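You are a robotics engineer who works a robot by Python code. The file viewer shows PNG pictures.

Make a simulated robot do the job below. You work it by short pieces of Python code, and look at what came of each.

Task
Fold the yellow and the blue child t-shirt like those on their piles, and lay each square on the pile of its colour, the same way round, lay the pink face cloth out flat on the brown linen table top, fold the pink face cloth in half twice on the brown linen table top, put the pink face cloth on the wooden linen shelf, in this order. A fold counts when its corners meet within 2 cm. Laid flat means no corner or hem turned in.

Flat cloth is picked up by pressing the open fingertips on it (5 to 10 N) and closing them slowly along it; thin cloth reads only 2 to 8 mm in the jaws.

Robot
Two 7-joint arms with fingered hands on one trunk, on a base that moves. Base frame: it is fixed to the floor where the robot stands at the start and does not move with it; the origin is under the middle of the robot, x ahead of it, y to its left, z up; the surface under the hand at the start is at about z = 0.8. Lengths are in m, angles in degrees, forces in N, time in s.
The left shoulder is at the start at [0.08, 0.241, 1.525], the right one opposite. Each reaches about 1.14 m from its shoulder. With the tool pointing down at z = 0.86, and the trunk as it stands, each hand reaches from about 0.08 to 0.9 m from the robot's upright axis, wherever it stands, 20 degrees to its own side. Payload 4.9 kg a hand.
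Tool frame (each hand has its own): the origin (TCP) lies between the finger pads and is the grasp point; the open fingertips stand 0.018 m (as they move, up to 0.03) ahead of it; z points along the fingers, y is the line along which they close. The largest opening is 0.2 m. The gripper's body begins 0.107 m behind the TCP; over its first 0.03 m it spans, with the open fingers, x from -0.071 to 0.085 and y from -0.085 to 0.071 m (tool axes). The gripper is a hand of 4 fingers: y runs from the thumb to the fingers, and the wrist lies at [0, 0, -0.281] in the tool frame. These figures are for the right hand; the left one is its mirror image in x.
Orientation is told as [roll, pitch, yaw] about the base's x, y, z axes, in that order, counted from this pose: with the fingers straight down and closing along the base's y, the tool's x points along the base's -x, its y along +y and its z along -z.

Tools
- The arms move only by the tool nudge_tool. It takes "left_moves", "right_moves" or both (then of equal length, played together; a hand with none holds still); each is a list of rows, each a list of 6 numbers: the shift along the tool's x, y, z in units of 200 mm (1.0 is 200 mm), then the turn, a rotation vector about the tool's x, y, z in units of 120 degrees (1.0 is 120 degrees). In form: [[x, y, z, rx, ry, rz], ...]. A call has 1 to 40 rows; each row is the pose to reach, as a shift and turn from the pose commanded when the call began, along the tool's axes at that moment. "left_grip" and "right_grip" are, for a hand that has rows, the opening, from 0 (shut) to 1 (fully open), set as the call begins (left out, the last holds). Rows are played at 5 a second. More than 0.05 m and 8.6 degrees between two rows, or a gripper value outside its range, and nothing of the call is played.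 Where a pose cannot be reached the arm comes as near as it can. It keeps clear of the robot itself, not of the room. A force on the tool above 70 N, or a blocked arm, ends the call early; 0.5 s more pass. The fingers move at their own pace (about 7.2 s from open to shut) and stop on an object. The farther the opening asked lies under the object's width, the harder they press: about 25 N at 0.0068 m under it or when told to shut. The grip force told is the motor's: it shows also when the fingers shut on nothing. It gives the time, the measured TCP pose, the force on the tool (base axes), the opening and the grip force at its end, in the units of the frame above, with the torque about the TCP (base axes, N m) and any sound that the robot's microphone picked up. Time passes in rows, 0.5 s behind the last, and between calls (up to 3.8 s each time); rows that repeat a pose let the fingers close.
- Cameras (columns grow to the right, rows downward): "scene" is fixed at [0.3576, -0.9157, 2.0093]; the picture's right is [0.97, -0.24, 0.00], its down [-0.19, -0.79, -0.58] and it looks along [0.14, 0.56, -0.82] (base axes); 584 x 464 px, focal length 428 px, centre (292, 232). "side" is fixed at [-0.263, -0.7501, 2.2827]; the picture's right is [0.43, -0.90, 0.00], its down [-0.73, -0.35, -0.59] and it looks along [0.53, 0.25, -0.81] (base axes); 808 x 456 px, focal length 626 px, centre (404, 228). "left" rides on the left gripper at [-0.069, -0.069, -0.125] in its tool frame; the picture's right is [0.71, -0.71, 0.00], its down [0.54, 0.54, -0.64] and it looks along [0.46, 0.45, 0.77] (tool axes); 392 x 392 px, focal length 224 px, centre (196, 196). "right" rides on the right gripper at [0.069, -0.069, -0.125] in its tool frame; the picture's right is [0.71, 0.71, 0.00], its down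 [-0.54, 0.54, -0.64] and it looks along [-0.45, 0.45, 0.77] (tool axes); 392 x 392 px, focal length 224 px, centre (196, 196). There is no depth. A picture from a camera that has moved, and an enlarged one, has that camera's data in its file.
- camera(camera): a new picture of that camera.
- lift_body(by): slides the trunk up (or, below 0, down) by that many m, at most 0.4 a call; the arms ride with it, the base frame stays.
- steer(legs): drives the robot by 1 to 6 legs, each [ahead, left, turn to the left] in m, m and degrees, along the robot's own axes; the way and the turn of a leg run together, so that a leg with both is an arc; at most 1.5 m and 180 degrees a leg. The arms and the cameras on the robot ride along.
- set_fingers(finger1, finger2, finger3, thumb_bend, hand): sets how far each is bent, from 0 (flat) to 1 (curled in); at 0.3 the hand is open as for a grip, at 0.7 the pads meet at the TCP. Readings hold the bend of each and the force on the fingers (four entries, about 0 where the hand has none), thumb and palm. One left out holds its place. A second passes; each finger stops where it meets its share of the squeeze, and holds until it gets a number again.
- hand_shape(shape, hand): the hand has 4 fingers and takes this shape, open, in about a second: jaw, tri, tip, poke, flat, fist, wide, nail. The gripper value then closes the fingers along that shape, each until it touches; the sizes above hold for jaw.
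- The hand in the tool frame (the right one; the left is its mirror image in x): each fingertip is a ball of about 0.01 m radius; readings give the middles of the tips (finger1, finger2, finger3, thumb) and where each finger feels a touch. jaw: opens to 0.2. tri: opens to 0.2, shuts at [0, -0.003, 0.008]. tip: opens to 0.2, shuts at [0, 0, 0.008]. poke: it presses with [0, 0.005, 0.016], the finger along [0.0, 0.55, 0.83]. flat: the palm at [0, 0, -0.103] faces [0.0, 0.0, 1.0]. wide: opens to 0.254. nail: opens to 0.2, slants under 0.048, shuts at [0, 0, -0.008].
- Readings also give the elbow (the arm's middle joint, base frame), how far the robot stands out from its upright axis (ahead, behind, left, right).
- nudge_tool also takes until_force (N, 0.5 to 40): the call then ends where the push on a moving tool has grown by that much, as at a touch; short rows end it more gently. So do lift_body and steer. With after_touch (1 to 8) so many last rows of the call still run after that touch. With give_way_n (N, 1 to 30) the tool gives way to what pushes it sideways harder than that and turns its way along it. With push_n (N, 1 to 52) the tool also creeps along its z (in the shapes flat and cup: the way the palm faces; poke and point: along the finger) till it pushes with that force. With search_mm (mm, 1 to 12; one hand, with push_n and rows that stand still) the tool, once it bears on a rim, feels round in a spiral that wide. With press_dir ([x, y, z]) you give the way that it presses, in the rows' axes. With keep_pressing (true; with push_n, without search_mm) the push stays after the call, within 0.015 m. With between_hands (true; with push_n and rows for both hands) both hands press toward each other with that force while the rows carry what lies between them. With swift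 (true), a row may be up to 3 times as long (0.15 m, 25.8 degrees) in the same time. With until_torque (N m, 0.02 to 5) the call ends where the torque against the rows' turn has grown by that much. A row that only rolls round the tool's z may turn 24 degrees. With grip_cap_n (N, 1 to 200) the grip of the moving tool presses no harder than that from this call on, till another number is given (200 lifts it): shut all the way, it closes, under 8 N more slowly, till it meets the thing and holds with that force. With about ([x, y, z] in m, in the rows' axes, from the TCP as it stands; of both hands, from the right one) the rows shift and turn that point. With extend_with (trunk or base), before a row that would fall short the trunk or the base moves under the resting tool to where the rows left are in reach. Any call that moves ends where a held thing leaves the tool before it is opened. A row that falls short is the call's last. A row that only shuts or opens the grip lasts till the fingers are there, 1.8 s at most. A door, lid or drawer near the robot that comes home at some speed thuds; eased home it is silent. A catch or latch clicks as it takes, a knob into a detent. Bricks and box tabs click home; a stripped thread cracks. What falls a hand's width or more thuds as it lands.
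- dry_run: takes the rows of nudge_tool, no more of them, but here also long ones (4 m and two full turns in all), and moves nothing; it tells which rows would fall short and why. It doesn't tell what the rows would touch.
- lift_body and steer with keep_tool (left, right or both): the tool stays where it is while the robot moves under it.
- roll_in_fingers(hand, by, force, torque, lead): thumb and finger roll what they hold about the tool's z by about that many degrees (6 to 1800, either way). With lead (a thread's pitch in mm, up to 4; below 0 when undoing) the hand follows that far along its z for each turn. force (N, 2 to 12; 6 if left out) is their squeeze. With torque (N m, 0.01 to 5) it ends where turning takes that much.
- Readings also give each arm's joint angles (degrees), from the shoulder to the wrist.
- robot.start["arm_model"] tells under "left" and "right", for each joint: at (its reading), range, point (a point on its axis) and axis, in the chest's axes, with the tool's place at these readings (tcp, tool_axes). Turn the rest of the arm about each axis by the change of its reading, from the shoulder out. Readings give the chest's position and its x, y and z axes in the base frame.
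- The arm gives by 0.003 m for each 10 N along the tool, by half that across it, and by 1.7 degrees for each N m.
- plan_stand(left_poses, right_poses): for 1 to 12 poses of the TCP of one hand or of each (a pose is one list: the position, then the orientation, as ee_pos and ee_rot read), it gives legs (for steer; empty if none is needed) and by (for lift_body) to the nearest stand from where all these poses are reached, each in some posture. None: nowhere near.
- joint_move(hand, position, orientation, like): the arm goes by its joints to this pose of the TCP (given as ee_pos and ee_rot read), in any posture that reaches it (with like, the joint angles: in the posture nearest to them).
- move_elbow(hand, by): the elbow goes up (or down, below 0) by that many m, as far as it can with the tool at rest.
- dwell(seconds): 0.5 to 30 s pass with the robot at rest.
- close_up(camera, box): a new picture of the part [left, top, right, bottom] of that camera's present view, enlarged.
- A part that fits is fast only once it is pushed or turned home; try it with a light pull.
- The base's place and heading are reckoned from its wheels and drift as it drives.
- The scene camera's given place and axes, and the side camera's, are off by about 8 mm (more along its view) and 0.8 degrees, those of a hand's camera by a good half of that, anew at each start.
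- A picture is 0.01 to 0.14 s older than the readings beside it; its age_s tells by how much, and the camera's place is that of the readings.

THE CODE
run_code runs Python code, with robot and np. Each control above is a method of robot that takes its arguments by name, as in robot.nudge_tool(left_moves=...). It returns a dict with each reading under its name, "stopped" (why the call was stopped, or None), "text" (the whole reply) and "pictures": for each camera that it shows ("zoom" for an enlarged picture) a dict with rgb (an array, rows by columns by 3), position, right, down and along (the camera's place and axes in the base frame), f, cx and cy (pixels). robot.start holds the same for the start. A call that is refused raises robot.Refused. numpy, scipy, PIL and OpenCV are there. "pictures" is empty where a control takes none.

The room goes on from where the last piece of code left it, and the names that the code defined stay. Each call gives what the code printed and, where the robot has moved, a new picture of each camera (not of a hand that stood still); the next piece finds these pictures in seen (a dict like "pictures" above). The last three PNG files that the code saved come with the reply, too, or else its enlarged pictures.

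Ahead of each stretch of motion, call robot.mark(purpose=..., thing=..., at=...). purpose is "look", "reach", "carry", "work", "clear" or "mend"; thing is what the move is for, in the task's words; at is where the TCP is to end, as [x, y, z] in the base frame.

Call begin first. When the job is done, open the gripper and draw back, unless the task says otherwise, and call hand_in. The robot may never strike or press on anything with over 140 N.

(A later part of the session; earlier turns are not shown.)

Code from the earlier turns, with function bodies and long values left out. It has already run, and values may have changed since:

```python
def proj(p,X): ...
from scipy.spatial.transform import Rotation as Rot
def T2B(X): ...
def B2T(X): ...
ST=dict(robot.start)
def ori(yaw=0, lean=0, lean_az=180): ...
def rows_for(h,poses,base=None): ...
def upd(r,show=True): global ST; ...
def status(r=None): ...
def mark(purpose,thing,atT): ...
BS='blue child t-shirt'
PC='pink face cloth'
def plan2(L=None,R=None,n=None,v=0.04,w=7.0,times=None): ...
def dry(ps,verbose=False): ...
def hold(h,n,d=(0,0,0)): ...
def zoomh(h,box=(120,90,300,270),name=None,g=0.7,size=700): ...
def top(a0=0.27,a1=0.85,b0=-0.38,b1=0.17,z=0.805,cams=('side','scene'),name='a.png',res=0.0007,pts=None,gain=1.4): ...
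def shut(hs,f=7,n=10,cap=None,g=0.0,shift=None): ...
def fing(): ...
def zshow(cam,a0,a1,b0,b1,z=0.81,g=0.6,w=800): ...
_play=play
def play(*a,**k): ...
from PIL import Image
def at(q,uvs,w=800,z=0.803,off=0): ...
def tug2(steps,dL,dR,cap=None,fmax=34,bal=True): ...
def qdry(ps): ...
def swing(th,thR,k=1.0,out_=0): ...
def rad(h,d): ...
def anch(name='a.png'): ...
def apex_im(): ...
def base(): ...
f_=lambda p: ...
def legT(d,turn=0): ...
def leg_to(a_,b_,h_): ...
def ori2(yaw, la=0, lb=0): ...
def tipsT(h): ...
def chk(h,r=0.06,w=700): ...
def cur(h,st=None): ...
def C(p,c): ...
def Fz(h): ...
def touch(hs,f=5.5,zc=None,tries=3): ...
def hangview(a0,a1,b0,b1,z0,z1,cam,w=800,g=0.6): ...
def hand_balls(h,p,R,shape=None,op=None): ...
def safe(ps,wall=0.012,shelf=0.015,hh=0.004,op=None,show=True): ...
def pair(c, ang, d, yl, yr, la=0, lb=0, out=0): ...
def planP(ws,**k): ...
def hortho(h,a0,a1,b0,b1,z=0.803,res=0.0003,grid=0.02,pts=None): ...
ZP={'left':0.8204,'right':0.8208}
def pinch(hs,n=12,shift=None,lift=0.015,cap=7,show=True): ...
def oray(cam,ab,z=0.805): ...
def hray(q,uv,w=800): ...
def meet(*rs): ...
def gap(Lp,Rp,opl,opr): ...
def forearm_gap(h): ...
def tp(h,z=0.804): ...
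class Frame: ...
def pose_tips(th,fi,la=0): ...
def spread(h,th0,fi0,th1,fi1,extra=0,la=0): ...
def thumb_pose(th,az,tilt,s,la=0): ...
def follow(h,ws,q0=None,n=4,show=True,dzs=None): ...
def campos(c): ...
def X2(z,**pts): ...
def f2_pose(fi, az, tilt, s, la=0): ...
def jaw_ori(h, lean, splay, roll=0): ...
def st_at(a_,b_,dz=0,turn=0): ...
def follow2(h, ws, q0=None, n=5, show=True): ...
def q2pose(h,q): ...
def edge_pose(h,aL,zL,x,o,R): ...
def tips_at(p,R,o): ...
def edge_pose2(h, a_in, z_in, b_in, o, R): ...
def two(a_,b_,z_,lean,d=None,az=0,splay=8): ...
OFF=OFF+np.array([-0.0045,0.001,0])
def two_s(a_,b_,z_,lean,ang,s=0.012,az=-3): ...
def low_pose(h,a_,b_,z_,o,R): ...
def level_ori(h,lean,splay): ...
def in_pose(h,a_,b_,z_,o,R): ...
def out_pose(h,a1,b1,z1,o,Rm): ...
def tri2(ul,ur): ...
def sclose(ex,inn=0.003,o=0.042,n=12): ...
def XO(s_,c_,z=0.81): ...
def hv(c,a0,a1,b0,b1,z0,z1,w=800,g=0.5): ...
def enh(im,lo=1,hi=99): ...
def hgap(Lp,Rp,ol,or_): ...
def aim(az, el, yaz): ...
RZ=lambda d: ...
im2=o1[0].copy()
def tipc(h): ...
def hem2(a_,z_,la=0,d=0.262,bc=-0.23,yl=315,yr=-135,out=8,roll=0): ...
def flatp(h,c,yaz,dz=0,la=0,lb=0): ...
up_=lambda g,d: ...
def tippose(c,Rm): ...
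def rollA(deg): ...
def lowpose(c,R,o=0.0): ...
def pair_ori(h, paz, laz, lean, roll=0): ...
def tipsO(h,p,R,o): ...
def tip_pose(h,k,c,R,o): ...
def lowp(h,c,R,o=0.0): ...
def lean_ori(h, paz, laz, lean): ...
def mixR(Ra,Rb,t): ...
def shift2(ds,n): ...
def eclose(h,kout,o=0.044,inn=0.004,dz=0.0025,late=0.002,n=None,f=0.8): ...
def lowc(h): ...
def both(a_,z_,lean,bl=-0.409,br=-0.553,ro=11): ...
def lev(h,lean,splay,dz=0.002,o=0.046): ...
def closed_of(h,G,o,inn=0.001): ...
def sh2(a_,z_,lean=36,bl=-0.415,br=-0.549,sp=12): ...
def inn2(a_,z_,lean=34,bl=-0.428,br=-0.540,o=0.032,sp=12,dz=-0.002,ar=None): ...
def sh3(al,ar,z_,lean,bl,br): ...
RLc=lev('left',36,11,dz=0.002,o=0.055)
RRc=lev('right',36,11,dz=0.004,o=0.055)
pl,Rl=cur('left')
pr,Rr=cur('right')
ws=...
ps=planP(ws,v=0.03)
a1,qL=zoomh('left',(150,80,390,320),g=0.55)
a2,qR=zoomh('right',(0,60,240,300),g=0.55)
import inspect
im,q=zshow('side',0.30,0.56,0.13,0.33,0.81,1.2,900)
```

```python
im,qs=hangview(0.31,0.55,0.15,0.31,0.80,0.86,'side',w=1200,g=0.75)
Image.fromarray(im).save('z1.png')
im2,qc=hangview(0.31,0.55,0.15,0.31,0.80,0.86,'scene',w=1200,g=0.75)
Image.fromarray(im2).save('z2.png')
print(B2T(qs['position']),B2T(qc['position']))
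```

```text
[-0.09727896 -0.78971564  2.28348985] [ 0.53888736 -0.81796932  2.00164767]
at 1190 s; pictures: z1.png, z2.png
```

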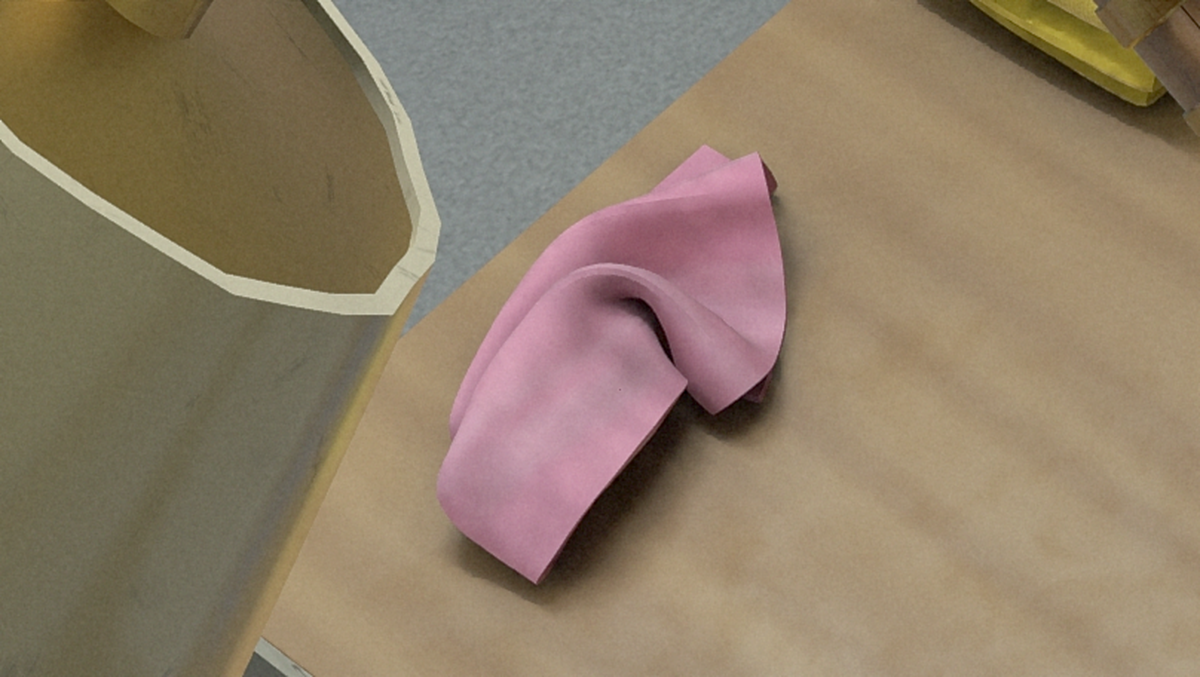

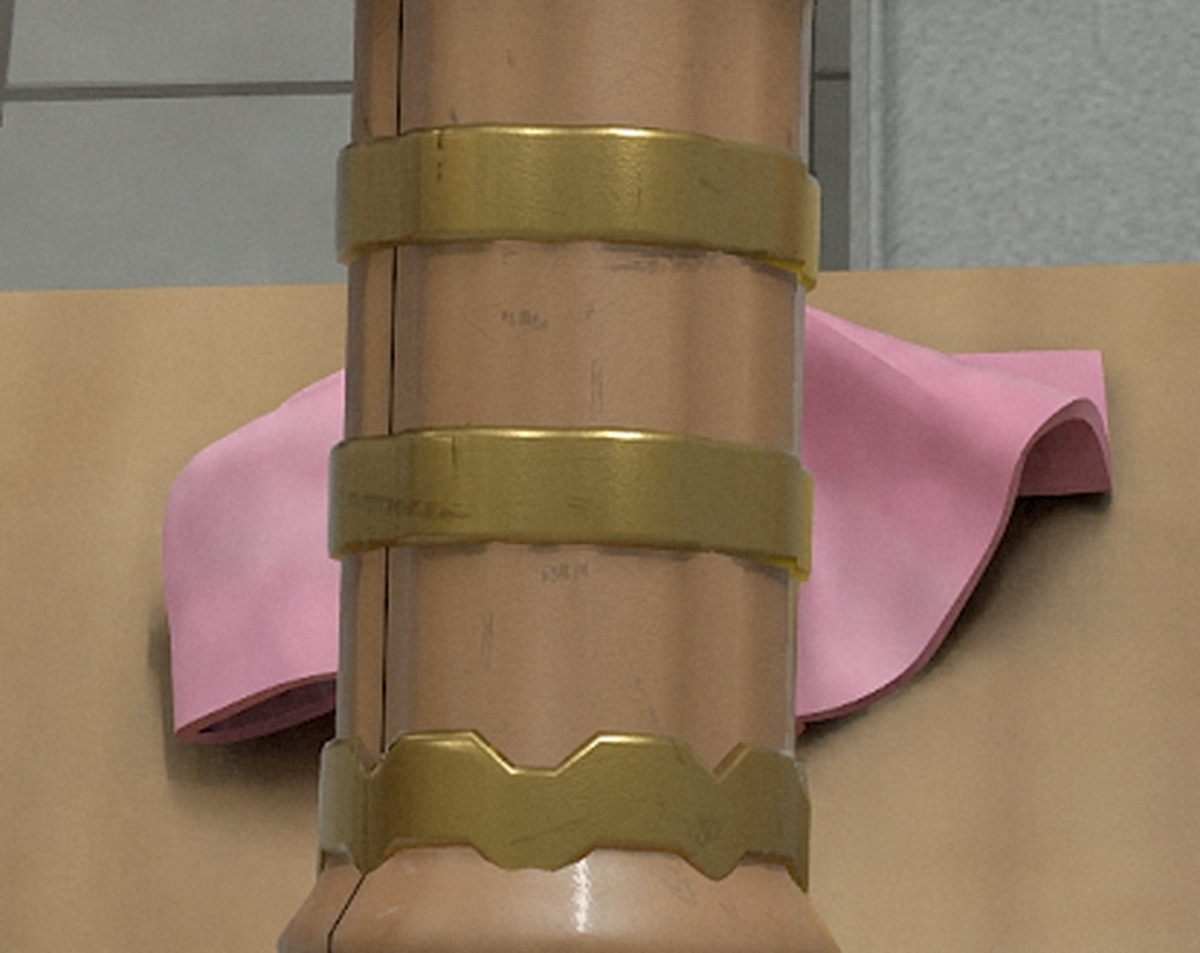

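```python
a=robot.camera(camera='scene')['pictures']['scene']['rgb']; b=robot.camera(camera='side')['pictures']['side']['rgb']
W=np.zeros((464,584+808,3),np.uint8); W[:,:584]=a; W[:456,584:]=b
Image.fromarray(W).save('a.png')
print([k for k in ST.keys()])
for h in('left','right'):
    print(h,{k:v for k,v in ST[h].items() if k in('elbow','joints','joint_angles')} if h in ST else None)
p0=robot.start['pictures']['scene']
uv=proj(C(p0,'scene'),T2B([[0.42,0.22,0.82]]))[0]; print(uv)
u,v=int(uv[0]),int(uv[1])
Image.fromarray(p0['rgb'][v-35:v+35,u-45:u+45]).resize((900,700),Image.LANCZOS).save('z1.png')
```

```text
['stopped', 'text', 't', 'left_ee_pos', 'left_ee_rot', 'left_wrist_force', 'left_moment', 'left_gripper_width', 'left_finger_force', 'left_shape', 'left_bend', 'left_finger forces', 'left_fingertips', 'left_joint angles', 'left_elbow', 'right_ee_pos', 'right_ee_rot', 'right_wrist_force', 'right_moment', 'right_gripper_width', 'right_finger_force', 'right_shape', 'right_bend', 'right_finger forces', 'right_fingertips', 'right_joint angles', 'right_elbow', 'trunk travel left (down, up)', 'robot x, y, heading', 'stands out', 'chest position', 'chest axes', 'pictures', 'arm_model', "right joints allow a turn about the tool's z of", "left joints allow a turn about the tool's z of", 'left_mean force', 'right_mean force', 'stopped in row 6 (left hand)', 'stopped in row 7 (left hand)', 'right_touch', 'stopped in row 5 (right hand)', 'stopped in row 2 (right hand)', 'stopped in row 1 (right hand)', 'left hand out of reach, approached as far as the arm can', 'stops so far', 'stopped in leg 1', 'left_touch', 'stopped in row 3 (left hand)', 'stopped in row 12 (left hand)', 'stopped in row 7 (right hand)']
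left None
right None
[248.58471092 197.07473779]
at 1190 s; pictures: a.png, z1.png
```

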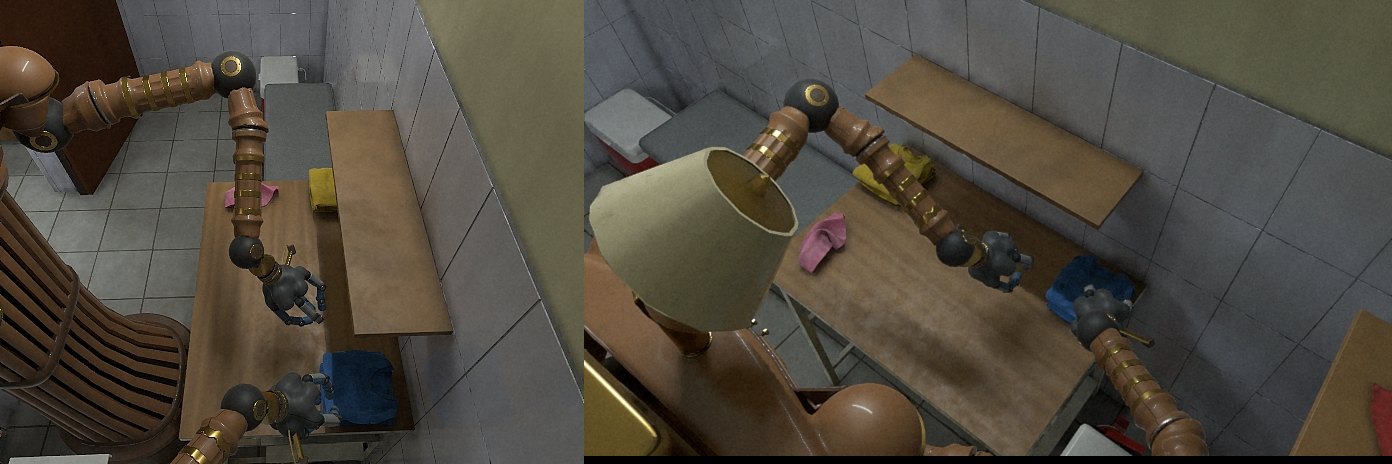

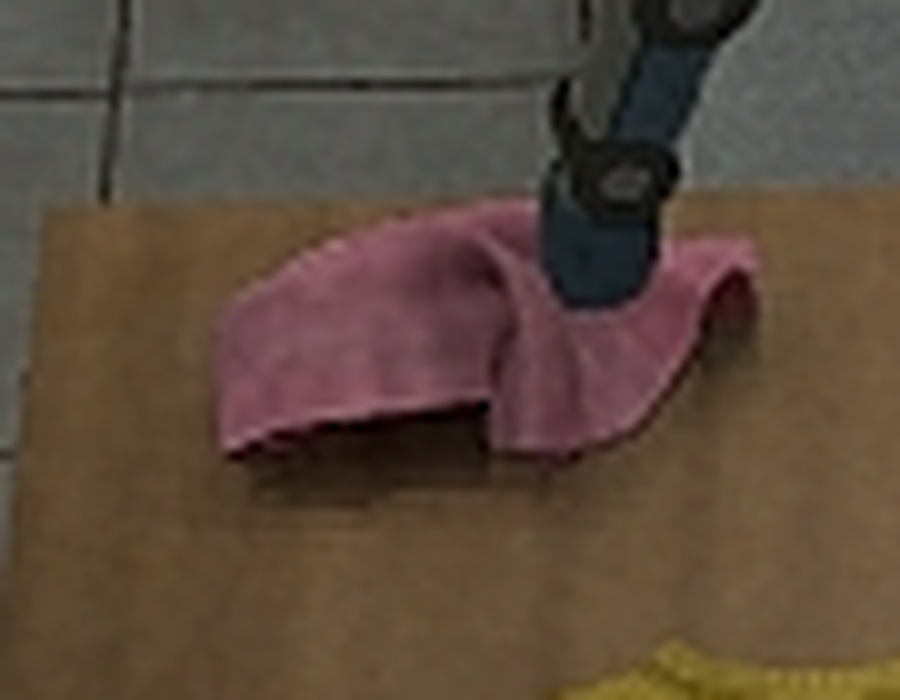

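```python
status()
RL=lean_ori('left',-90,180,20); RR=lean_ori('right',90,180,20)
ps=plan2(L=[(np.array([0.45,0.005,1.02]),RL)],R=[(np.array([0.45,-0.50,1.02]),RR)],v=0.045)
safe(ps); print(dry(ps))
print(RL.round(2),cur('left')[1].round(2))
```

```text
left [ 0.6221 -0.3158  0.9567] z [ 0.58 -0.19 -0.79] y [-0.73 -0.55 -0.4 ] F [-1.  -0.  -2.3] w 0.0248 gf 0.2 q [  17  100 -123  112   41  -55  -29] el [0.43 0.07 1.42]
  right [ 0.6242 -0.5602  0.9759] z [ 0.58  0.19 -0.79] y [-0.71  0.6  -0.37] F [-2.2  0.7 -0.1] w 0.0274 gf 0.1 q [  67   94 -116  121   45  -39  -69] el [ 0.2  -0.91  1.38]
left 10 rows; wall gap 0.220 shelf gap 0.106 zmin 0.934
right 10 rows; wall gap 0.218 shelf gap 0.116 zmin 0.951
hand-hand gap 0.136
True
[[ 0.66 -0.66  0.34]
 [-0.71 -0.71 -0.  ]
 [ 0.24 -0.24 -0.94]] [[ 0.36 -0.73  0.58]
 [-0.82 -0.55 -0.19]
 [ 0.45 -0.4  -0.79]]
at 1190 s; pictures: scene, side
```

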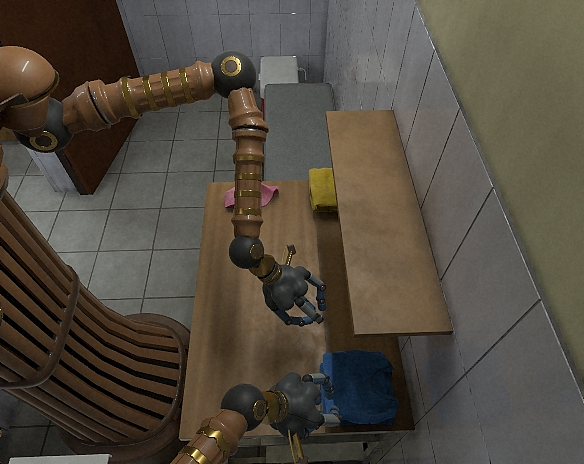

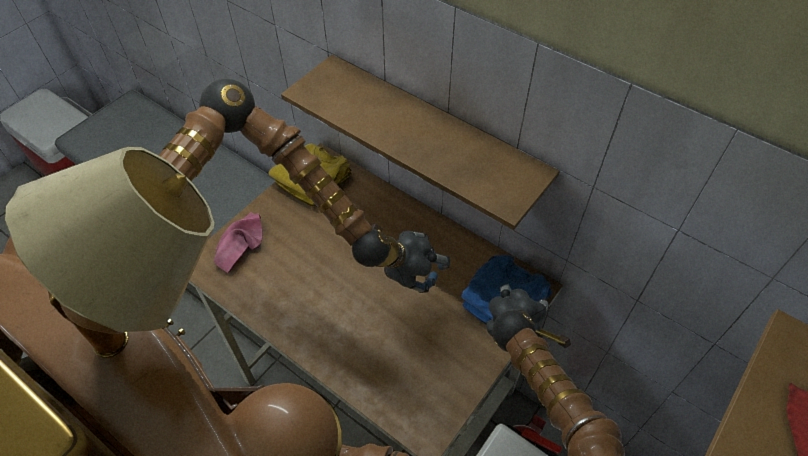

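```python
mark('clear',BS,(0.45,0.005,1.02))
ps=plan2(L=[(np.array([0.44,0.01,1.02]),RL)],R=[(np.array([0.45,-0.50,1.02]),RR)],v=0.045)
safe(ps,show=False); _play(ps,lg=0.25,rg_=0.25,show=False)
mark('reach',PC,(0.41,0.245,1.02))
leg=leg_to(-0.12,-0.03,0); print(leg)
upd(robot.steer(legs=[leg])); print(base())
```

```text
[-0.031, 0.234, 0.0]
t 1195.2 stopped None {}
  left [0.4078 0.2456 1.0204] z [ 0.34 -0.   -0.94] y [-0.67 -0.71 -0.24] F [ 1.4 -0.3 -0.4] w 0.049 gf 0.1 q [  63  109 -113  144   60  -58  -45] el [0.19 0.57 1.49]
  right [ 0.4184 -0.2653  1.0206] z [ 0.34 -0.   -0.94] y [-0.67  0.7  -0.24] F [-0.6 -2.7 -0.2] w 0.0502 gf 0.0 q [  62  103 -109  142   61  -66  -48] el [ 0.2  -0.65  1.44]
(np.float64(-0.118), np.float64(-0.035), -0.1)
at 1195 s; pictures: scene, right, left, side
```

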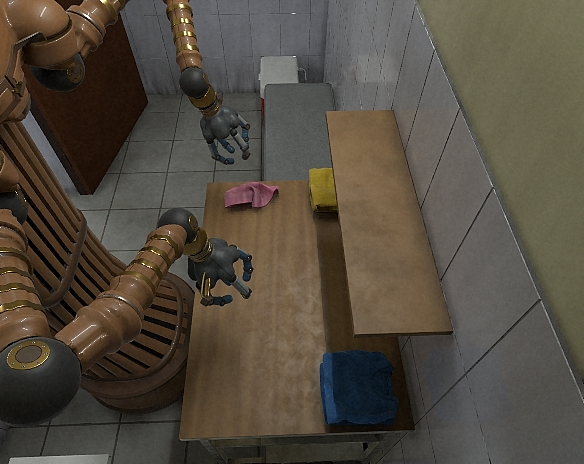

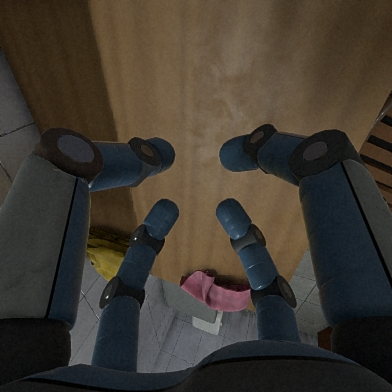

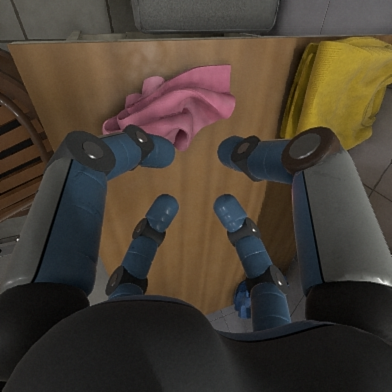

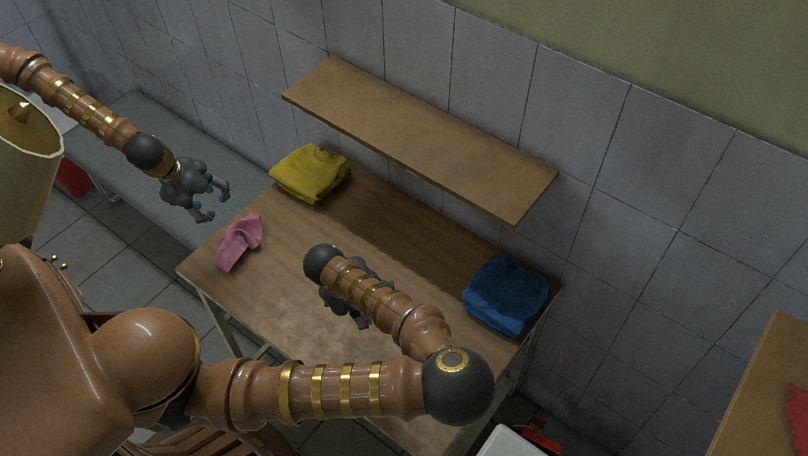

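```python
imL,qL=zoomh('left',[90,50,250,170],'z1.png',0.75,1200); qL=C(qL,'left')
imR,qR=zoomh('right',[170,255,262,325],'z2.png',0.7,1100); qR=C(qR,'right')
im2,qc=hangview(0.31,0.55,0.15,0.31,0.80,0.86,'scene',w=1200,g=0.75)
Image.fromarray(im2).save('z3.png')
print(imL.shape,imR.shape,im2.shape)
```

```text
(1200, 1200, 3) (1100, 1100, 3) (953, 1200, 3)
at 1195 s; pictures: z1.png, z2.png, z3.png
```

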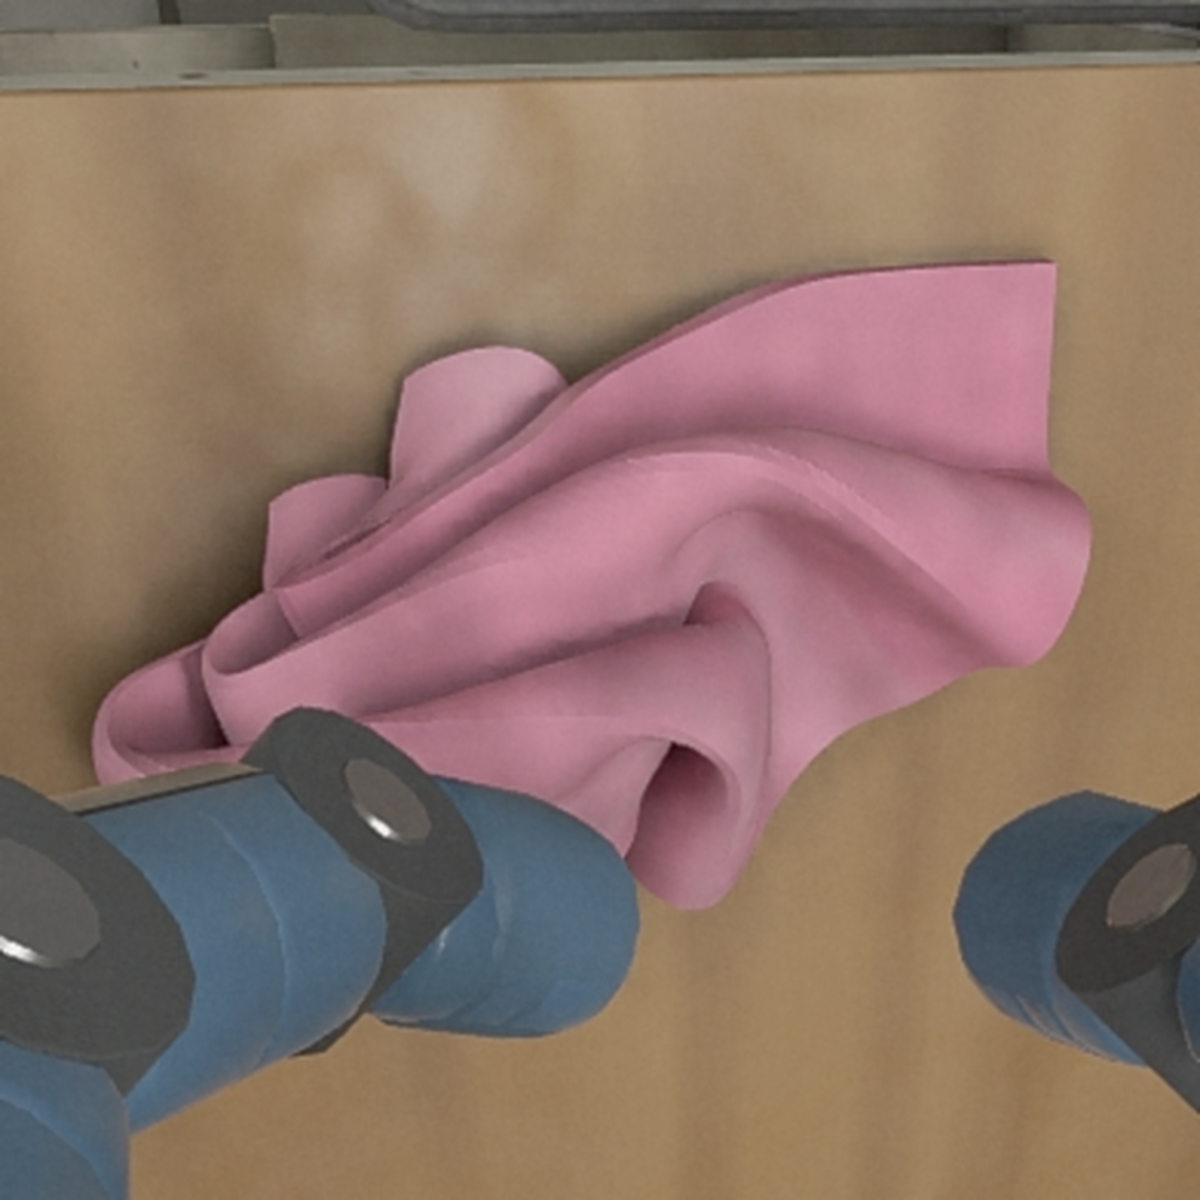

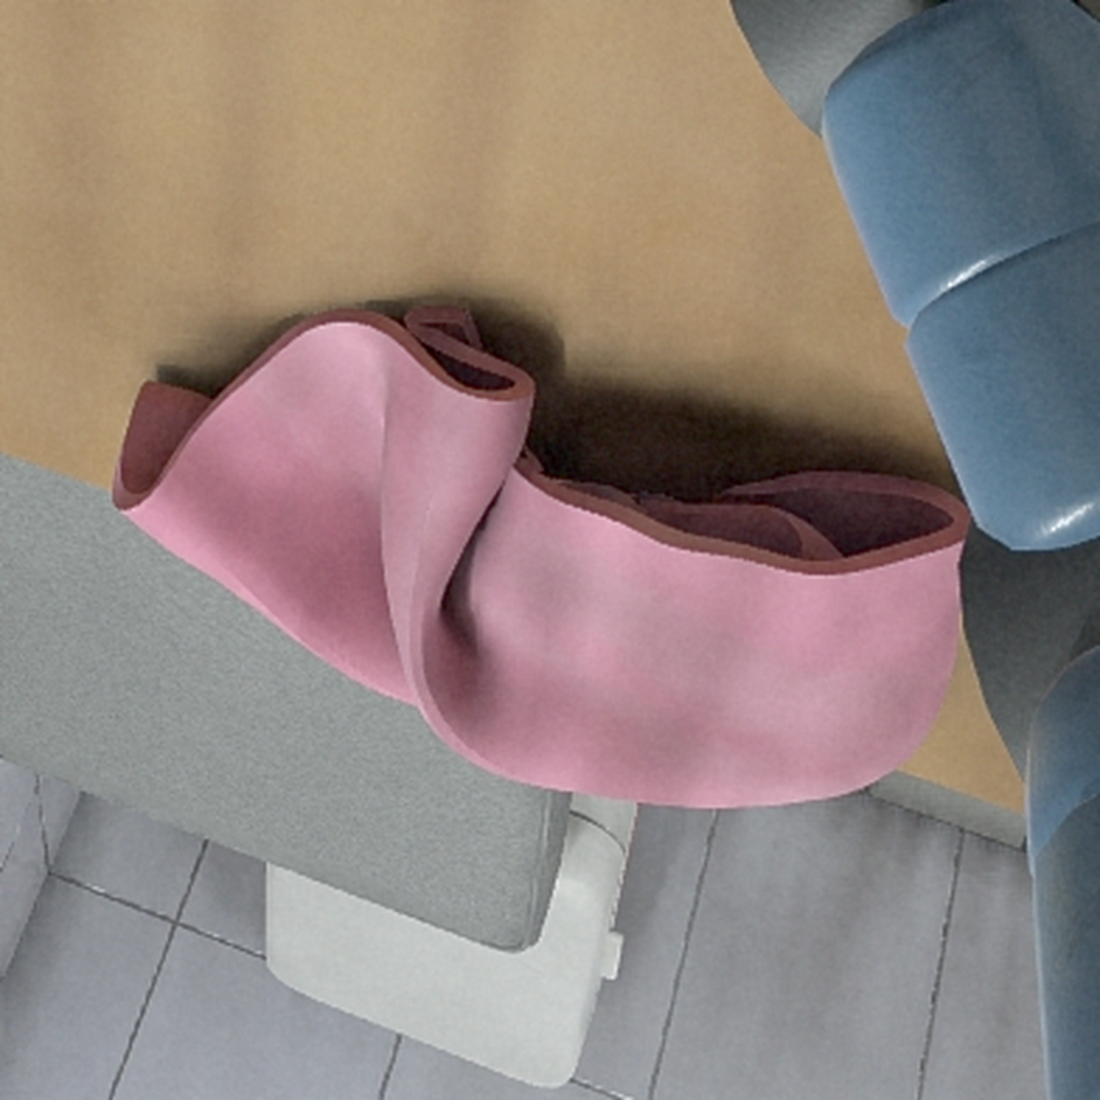

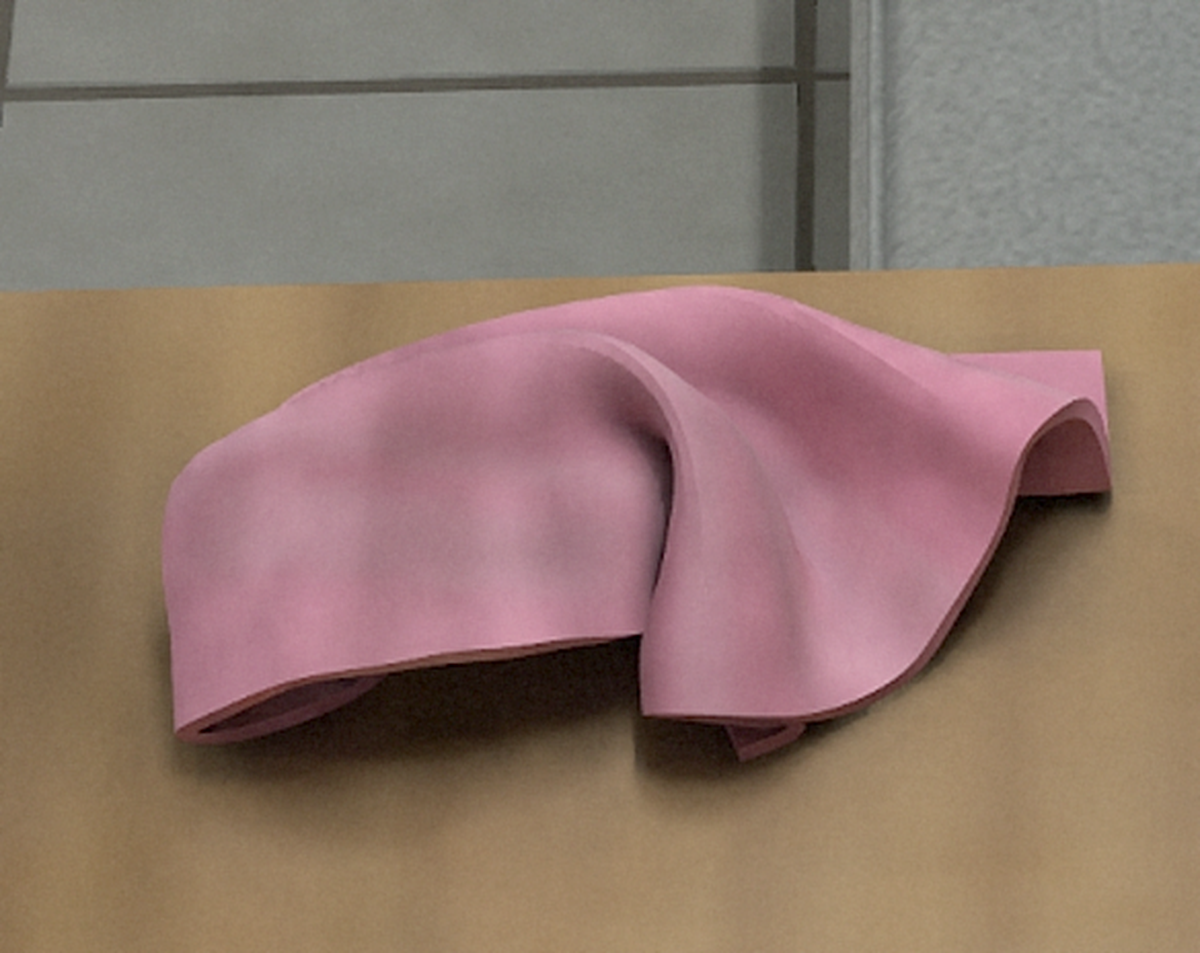

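```python
print('P1 left cam',at(qL,[(1055,264),(1047,470),(850,275),(700,320)],1200,0.803))
print('P1 scene',at(qc,[(1100,350),(1109,490)],1200,0.803),'side',at(qs,[(705,146),(776,185)],1200,0.803))
print('P2 scene',at(qc,[(743,757)],1200,0.805),'side',at(qs,[(765,401)],1200,0.805),'right',at(qR,[(468,308)],1100,0.805))
print('arch base right cam',at(qR,[(147,381)],1100,0.802))
print('left edge',at(qL,[(10,93),(1190,66)],1200,0.80))
imc,q_=zoomh('left',[0,20,60,80],'z1.png',0.75,600); q_=C(q_,'left')
top(0.58,0.87,-0.60,-0.35,z=0.86,res=0.0004,gain=2.0)
```

```text
P1 left cam [[0.5388 0.2845 0.803 ]
 [0.541  0.246  0.803 ]
 [0.4954 0.2852 0.803 ]
 [0.4653 0.2796 0.803 ]]
P1 scene [[0.529  0.2885 0.803 ]
 [0.5304 0.2478 0.803 ]] side [[0.5298 0.288  0.803 ]
 [0.5332 0.2497 0.803 ]]
P2 scene [[0.4531 0.1743 0.805 ]] side [[0.4526 0.174  0.805 ]] right [[0.4598 0.1731 0.805 ]]
arch base right cam [[0.5426 0.2553 0.802 ]]
left edge [[0.3542 0.3184 0.8   ]
 [0.5655 0.3155 0.8   ]]
at 1195 s; pictures: z1.png, a.png
```

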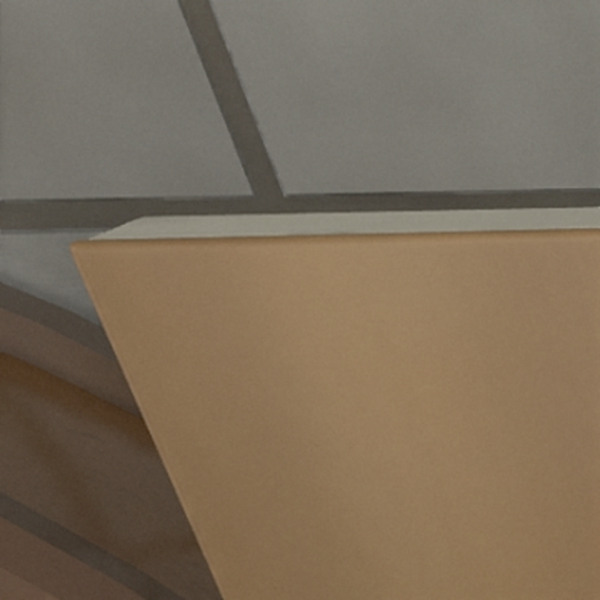

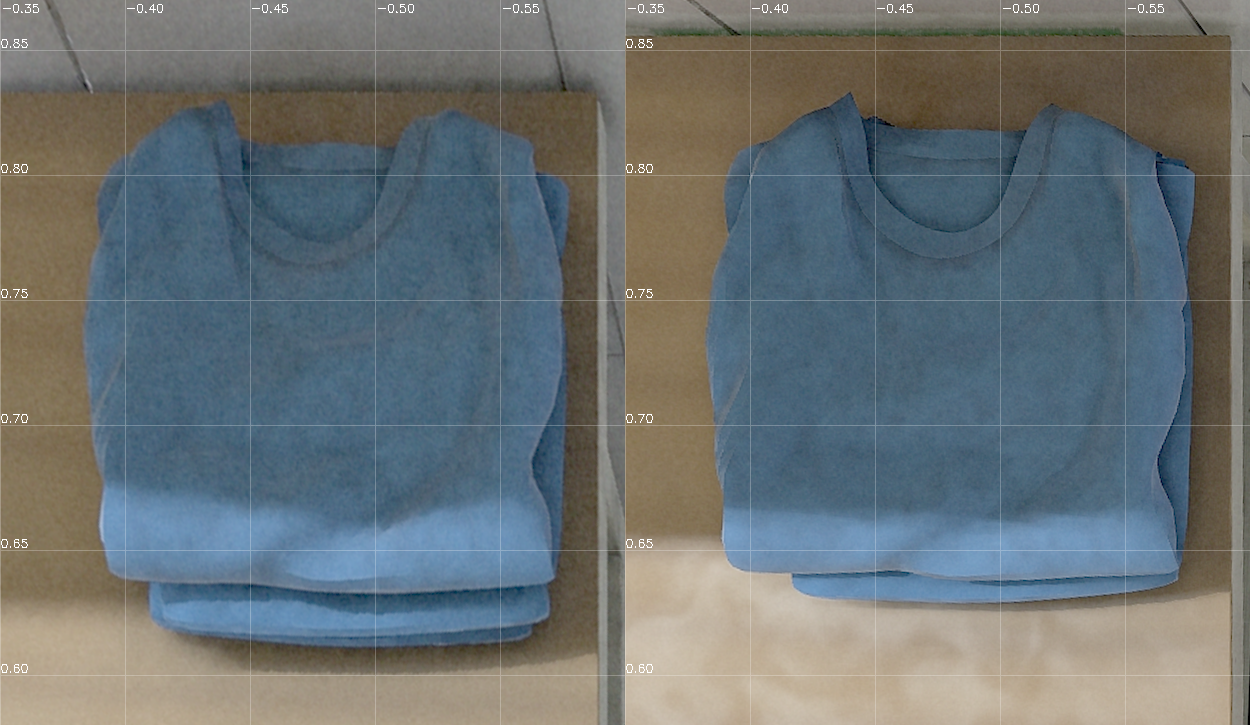

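```python
print(at(q_,[(70,241),(220,598),(598,228)],600,0.80))
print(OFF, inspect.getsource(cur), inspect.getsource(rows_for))
imq,qq=zshow('scene',0.22,0.32,0.26,0.36,0.80,0.8,600); Image.fromarray(imq).save('z1.png')
imq2,qq2=zshow('side',0.22,0.32,0.26,0.36,0.80,0.8,600); Image.fromarray(imq2).save('z2.png')
```

```text
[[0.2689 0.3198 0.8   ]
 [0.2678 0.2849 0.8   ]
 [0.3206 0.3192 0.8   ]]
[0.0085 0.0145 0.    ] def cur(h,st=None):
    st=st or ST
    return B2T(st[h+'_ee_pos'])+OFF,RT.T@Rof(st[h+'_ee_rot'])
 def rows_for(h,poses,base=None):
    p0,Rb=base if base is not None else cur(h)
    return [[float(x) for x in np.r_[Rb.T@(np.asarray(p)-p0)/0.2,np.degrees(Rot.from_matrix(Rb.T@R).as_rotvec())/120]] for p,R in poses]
at 1195 s; pictures: z1.png, z2.png
```

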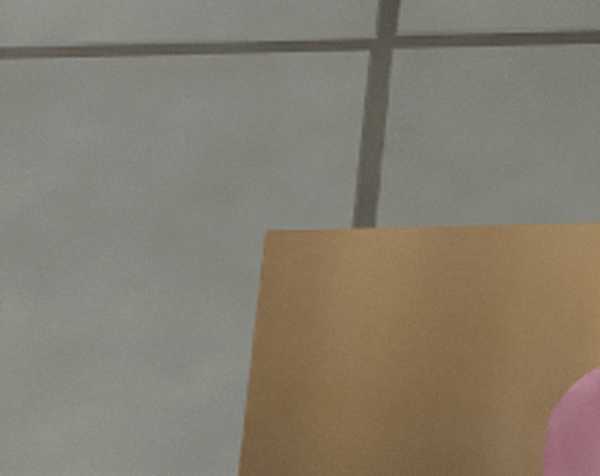

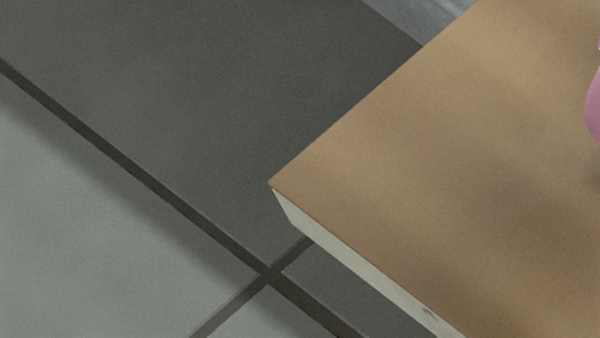

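```python
print(at(qq,[(266,231),(598,223)],600,0.80),at(qq2,[(269,184)],600,0.80),at(qc,[(10,292),(1190,265)],1200,0.80))
OFF=np.array([0.0,0.0155,0.0])
status()
# candidate orientations for the left hand: pair along a, wrist leaning outward
def jtips(p,R,o):  # all four tip centres in table frame
    return tips_at(p,R,o)
for paz,laz,lean in((0,90,22),(-90,180,22),(-45,135,22),(180,-90,22)):
    R=lean_ori('left',paz,laz,lean); p,R=lowp('left',(0.52,0.27,0.811),R,0.05)
    r=robot.dry_run(left_moves=rows_for('left',[(p,R)]))
    print(paz,laz,np.degrees(Rot.from_matrix(cur('left')[1].T@R).magnitude()).round(0),tipsO('left',p,R,0.05).round(3).tolist(),r['text'][:300])
```

```text
[[0.2591 0.3157 0.8   ]
 [0.336  0.3159 0.8   ]] [[0.2584 0.3163 0.8   ]] [[0.2901 0.3157 0.8   ]
 [0.5492 0.316  0.8   ]]
  left [0.3993 0.2466 1.0204] z [ 0.34 -0.   -0.94] y [-0.67 -0.71 -0.24] F [ 1.4 -0.3 -0.4] w 0.049 gf 0.1 q [  63  109 -113  144   60  -58  -45] el [0.19 0.57 1.49]
  right [ 0.4099 -0.2643  1.0206] z [ 0.34 -0.   -0.94] y [-0.67  0.7  -0.24] F [-0.6 -2.7 -0.2] w 0.0502 gf 0.0 q [  62  103 -109  142   61  -66  -48] el [ 0.2  -0.65  1.44]
0 90 97.0 [[0.495, 0.27, 0.811], [0.545, 0.27, 0.811], [0.545, 0.316, 0.792], [0.495, 0.316, 0.792]] every row is in reach
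left fingertips at the last pose, as now bent (base frame): [[0.538, 0.145, 0.811], [0.586, 0.135, 0.81], [0.595, 0.179, 0.793], [0.547, 0.19, 0.793]]
-90 180 2.0 [[0.52, 0.295, 0.811], [0.52, 0.245, 0.811], [0.566, 0.245, 0.83], [0.566, 0.295, 0.83]] every row is in reach
left fingertips at the last pose, as now bent (base frame): [[0.567, 0.164, 0.811], [0.557, 0.116, 0.81], [0.601, 0.107, 0.829], [0.612, 0.155, 0.83]]
-45 135 50.0 [[0.504, 0.286, 0.802], [0.536, 0.254, 0.82], [0.571, 0.289, 0.82], [0.539, 0.321, 0.802]] every row is in reach
left fingertips at the last pose, as now bent (base frame): [[0.549, 0.159, 0.802], [0.574, 0.121, 0.819], [0.615, 0.148, 0.82], [0.591, 0.186, 0.802]]
180 -90 97.0 [[0.545, 0.27, 0.811], [0.495, 0.27, 0.811], [0.495, 0.224, 0.792], [0.545, 0.224, 0.792]] every row is in reach
left fingertips at the last pose, as now bent (base frame): [[0.586, 0.135, 0.811], [0.538, 0.146, 0.81], [0.529, 0.101, 0.793], [0.577, 0.09, 0.793]]
at 1195 s; pictures: scene, side
```

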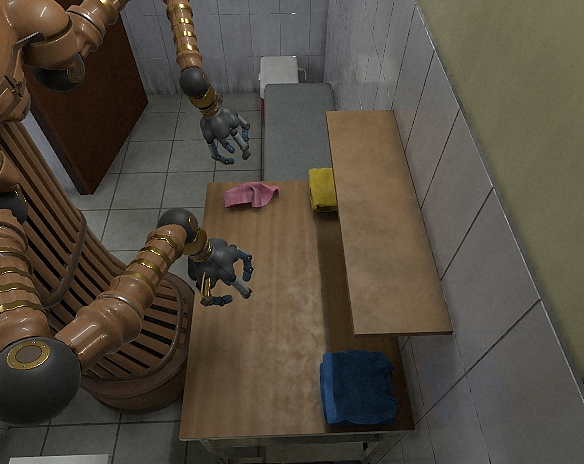

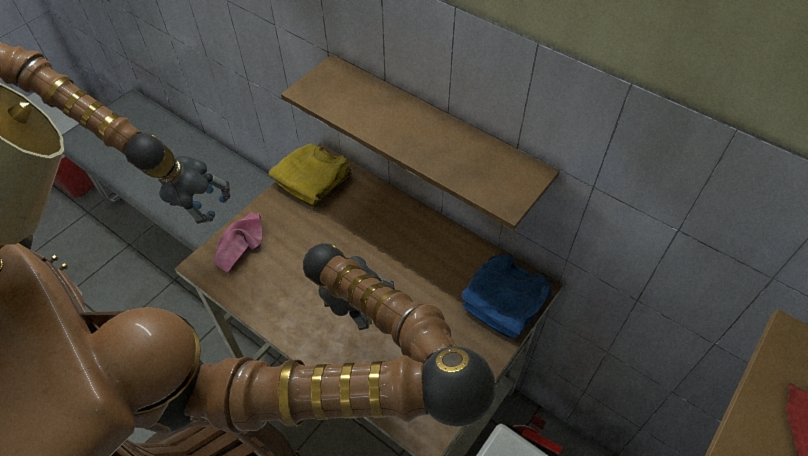

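```python
imL,qL=zoomh('left',[90,50,250,170],None,0.75,1200); qL=C(qL,'left')
def best(qa,uva,wa,qb,curve,wb):
    curve=np.array(curve,float); out=[]
    t=np.linspace(0,len(curve)-1,200); cu=np.c_[np.interp(t,np.arange(len(curve)),curve[:,0]),np.interp(t,np.arange(len(curve)),curve[:,1])]
    for uv in uva:
        rs=[meet(hray(qa,uv,wa),hray(qb,c,wb)) for c in cu]; k=int(np.argmin([r[1][0] for r in rs])); out.append((rs[k][0].tolist(),rs[k][1][0]))
    return out
crest=[(1100,410),(1085,400),(1000,378),(950,355),(800,305),(700,288),(550,310),(400,350),(280,405),(190,465)]
for o in best(qL,[(1088,540),(1000,520),(900,490),(800,465),(700,455),(600,480)],1200,qc,crest,1200): print(o)
print(at(qL,[(1055,264),(1047,470),(850,275),(780,285),(700,320),(600,380)],1200,0.803))
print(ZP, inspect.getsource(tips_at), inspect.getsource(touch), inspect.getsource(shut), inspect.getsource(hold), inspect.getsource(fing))
```

```text
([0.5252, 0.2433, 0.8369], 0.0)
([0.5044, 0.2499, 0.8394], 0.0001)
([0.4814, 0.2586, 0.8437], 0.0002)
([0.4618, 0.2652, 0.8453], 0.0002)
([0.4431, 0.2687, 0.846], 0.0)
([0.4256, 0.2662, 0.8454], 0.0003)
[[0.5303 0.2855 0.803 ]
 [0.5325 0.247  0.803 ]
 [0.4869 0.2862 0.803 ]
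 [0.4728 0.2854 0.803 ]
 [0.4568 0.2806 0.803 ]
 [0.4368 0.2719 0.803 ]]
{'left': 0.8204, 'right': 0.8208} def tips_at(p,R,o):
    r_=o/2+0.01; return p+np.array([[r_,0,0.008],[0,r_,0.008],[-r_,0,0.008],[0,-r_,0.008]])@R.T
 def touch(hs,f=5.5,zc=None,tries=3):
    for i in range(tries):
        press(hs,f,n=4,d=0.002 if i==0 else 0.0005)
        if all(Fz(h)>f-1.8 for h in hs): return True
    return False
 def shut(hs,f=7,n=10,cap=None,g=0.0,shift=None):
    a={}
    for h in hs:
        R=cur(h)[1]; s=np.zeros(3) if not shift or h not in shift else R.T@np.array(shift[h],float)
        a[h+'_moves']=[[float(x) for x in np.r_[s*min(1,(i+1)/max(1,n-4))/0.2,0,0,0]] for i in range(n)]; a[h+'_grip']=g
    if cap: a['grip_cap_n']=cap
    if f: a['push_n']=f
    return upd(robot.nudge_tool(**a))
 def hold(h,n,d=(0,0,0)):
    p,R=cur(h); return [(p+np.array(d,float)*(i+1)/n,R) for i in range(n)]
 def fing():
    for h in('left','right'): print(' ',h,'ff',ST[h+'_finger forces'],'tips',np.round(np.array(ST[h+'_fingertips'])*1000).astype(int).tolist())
at 1195 s; pictures: 2351_zoom.png
```

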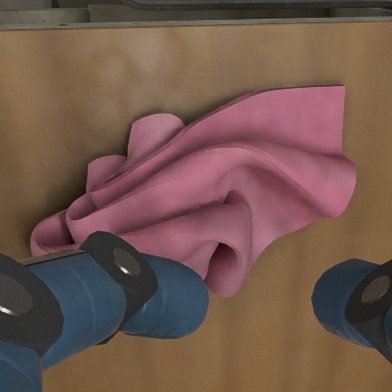

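```python
th=np.array([0.525,0.269,0.8124]); fi=np.array([0.470,0.277,0.8124])
pP,RP=pose_tips(th,fi,0); print(pP,RP.round(2))
mark('reach',PC,pP)
upd(robot.hand_shape(shape='tip',hand='left'),False)
ps=plan2(L=[(pP+np.array([-0.02,0,0.11]),mixR(cur('left')[1],RP,0.75)),(pP+np.array([0,0,0.05]),RP)],n=27)
safe(ps,op=0.1); _play(ps,lg=0.035/0.2); fing()
imL,qL=zoomh('left',[110,90,290,270],'z1.png',0.75,900); qL=C(qL,'left')
```

```text
[0.4975 0.273  0.8204] [[-0.14 -0.99  0.  ]
 [-0.99  0.14  0.  ]
 [-0.    0.   -1.  ]]
left 27 rows; wall gap 0.273 shelf gap 0.145 zmin 0.852
hand-hand gap 0.330
t 1202.2 stopped None {}
  left [0.4974 0.273  0.8701] z [-0. -0. -1.] y [-0.99  0.15  0.  ] F [-0.2 -0.6 -0.5] w 0.0358 gf 0.0 q [  48   99 -126  108   87  -53 -130] el [0.28 0.52 1.4 ]
  right [ 0.41   -0.2657  1.0202] z [ 0.34 -0.   -0.94] y [-0.67  0.71 -0.24] F [-1.8 -1.2 -0.5] w 0.0502 gf 0.1 q [  63  103 -109  142   61  -66  -48] el [ 0.2  -0.65  1.44]
  left ff [0.0, 0.1, 0.0, 0.0, 0.0, 0.0] tips [[-146, 0, -13], [0, 27, 8], [147, 1, -14], [0, -27, 8]]
  right ff [0.0, 0.0, 0.0, 0.0, 0.1, 0.0] tips [[34, 0, 7], [0, 34, 9], [-35, 0, 7], [0, -35, 8]]
at 1202 s; pictures: scene, left, side, z1.png
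```

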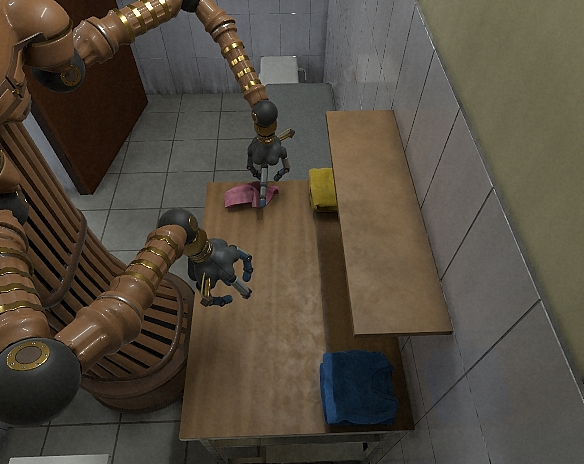

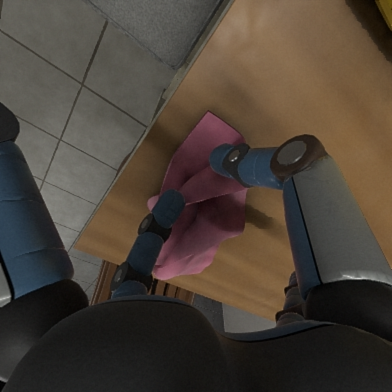

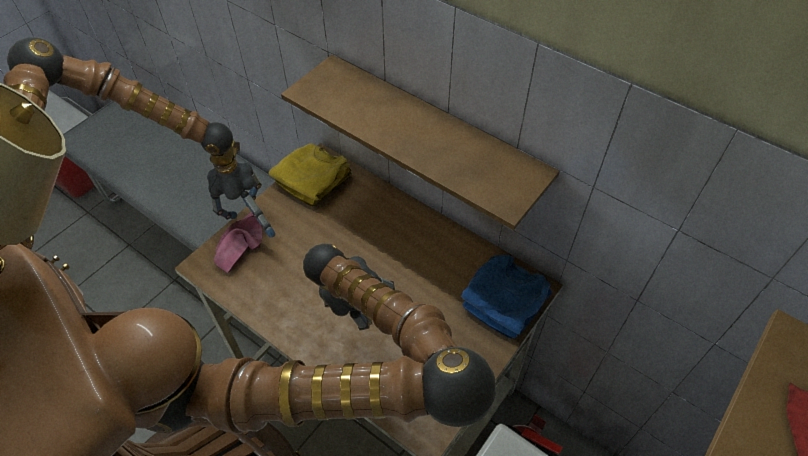

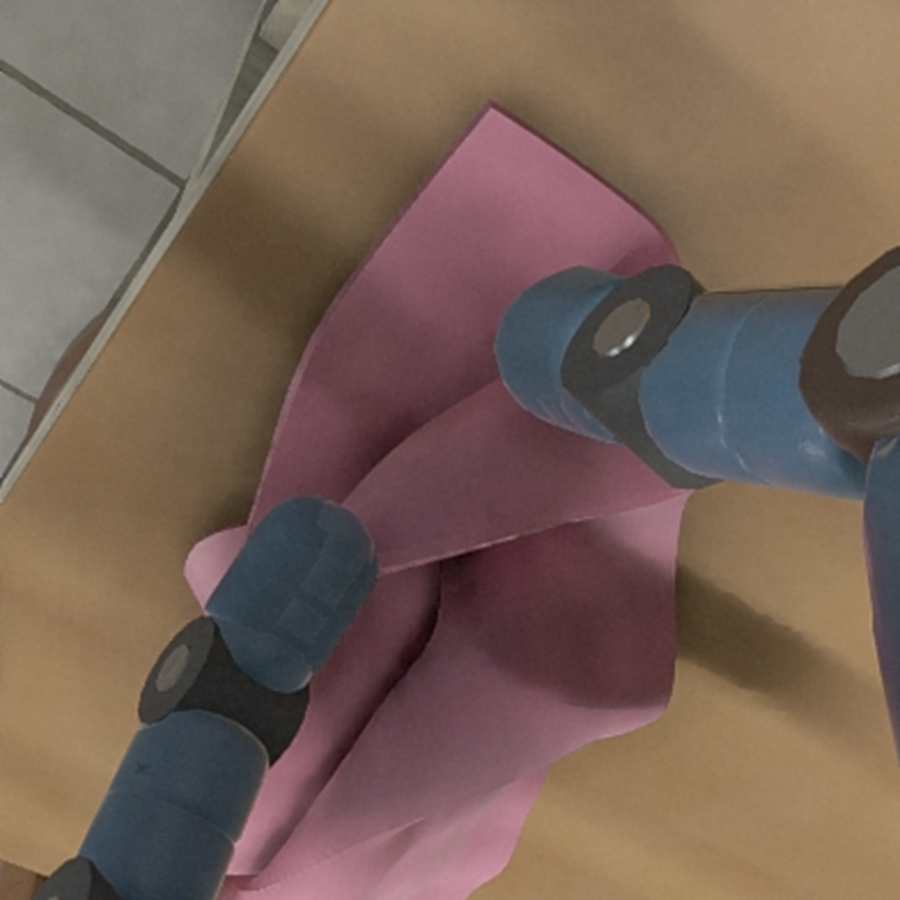

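```python
print(at(qL,[(491,108),(660,228),(410,212),(325,320),(290,400)],900,0.803))
from PIL import ImageDraw
def draw(im,q,pts,name,col=(255,255,0),rad=6):
    I=Image.fromarray(im); d=ImageDraw.Draw(I); s=im.shape[1]/q['rgb'].shape[1]
    for u,v in proj(q,T2B(pts))*s: d.ellipse([u-rad,v-rad,u+rad,v+rad],outline=col,width=2)
    I.save(name)
draw(imL,qL,[[0.525,0.269,0.803],[0.470,0.277,0.803],[0.470,0.277,0.83]],'z1.png')
```

```text
[[0.5309 0.2852 0.803 ]
 [0.5322 0.246  0.803 ]
 [0.5071 0.2855 0.803 ]
 [0.4789 0.2858 0.803 ]
 [0.4588 0.2815 0.803 ]]
at 1202 s; pictures: z1.png
```

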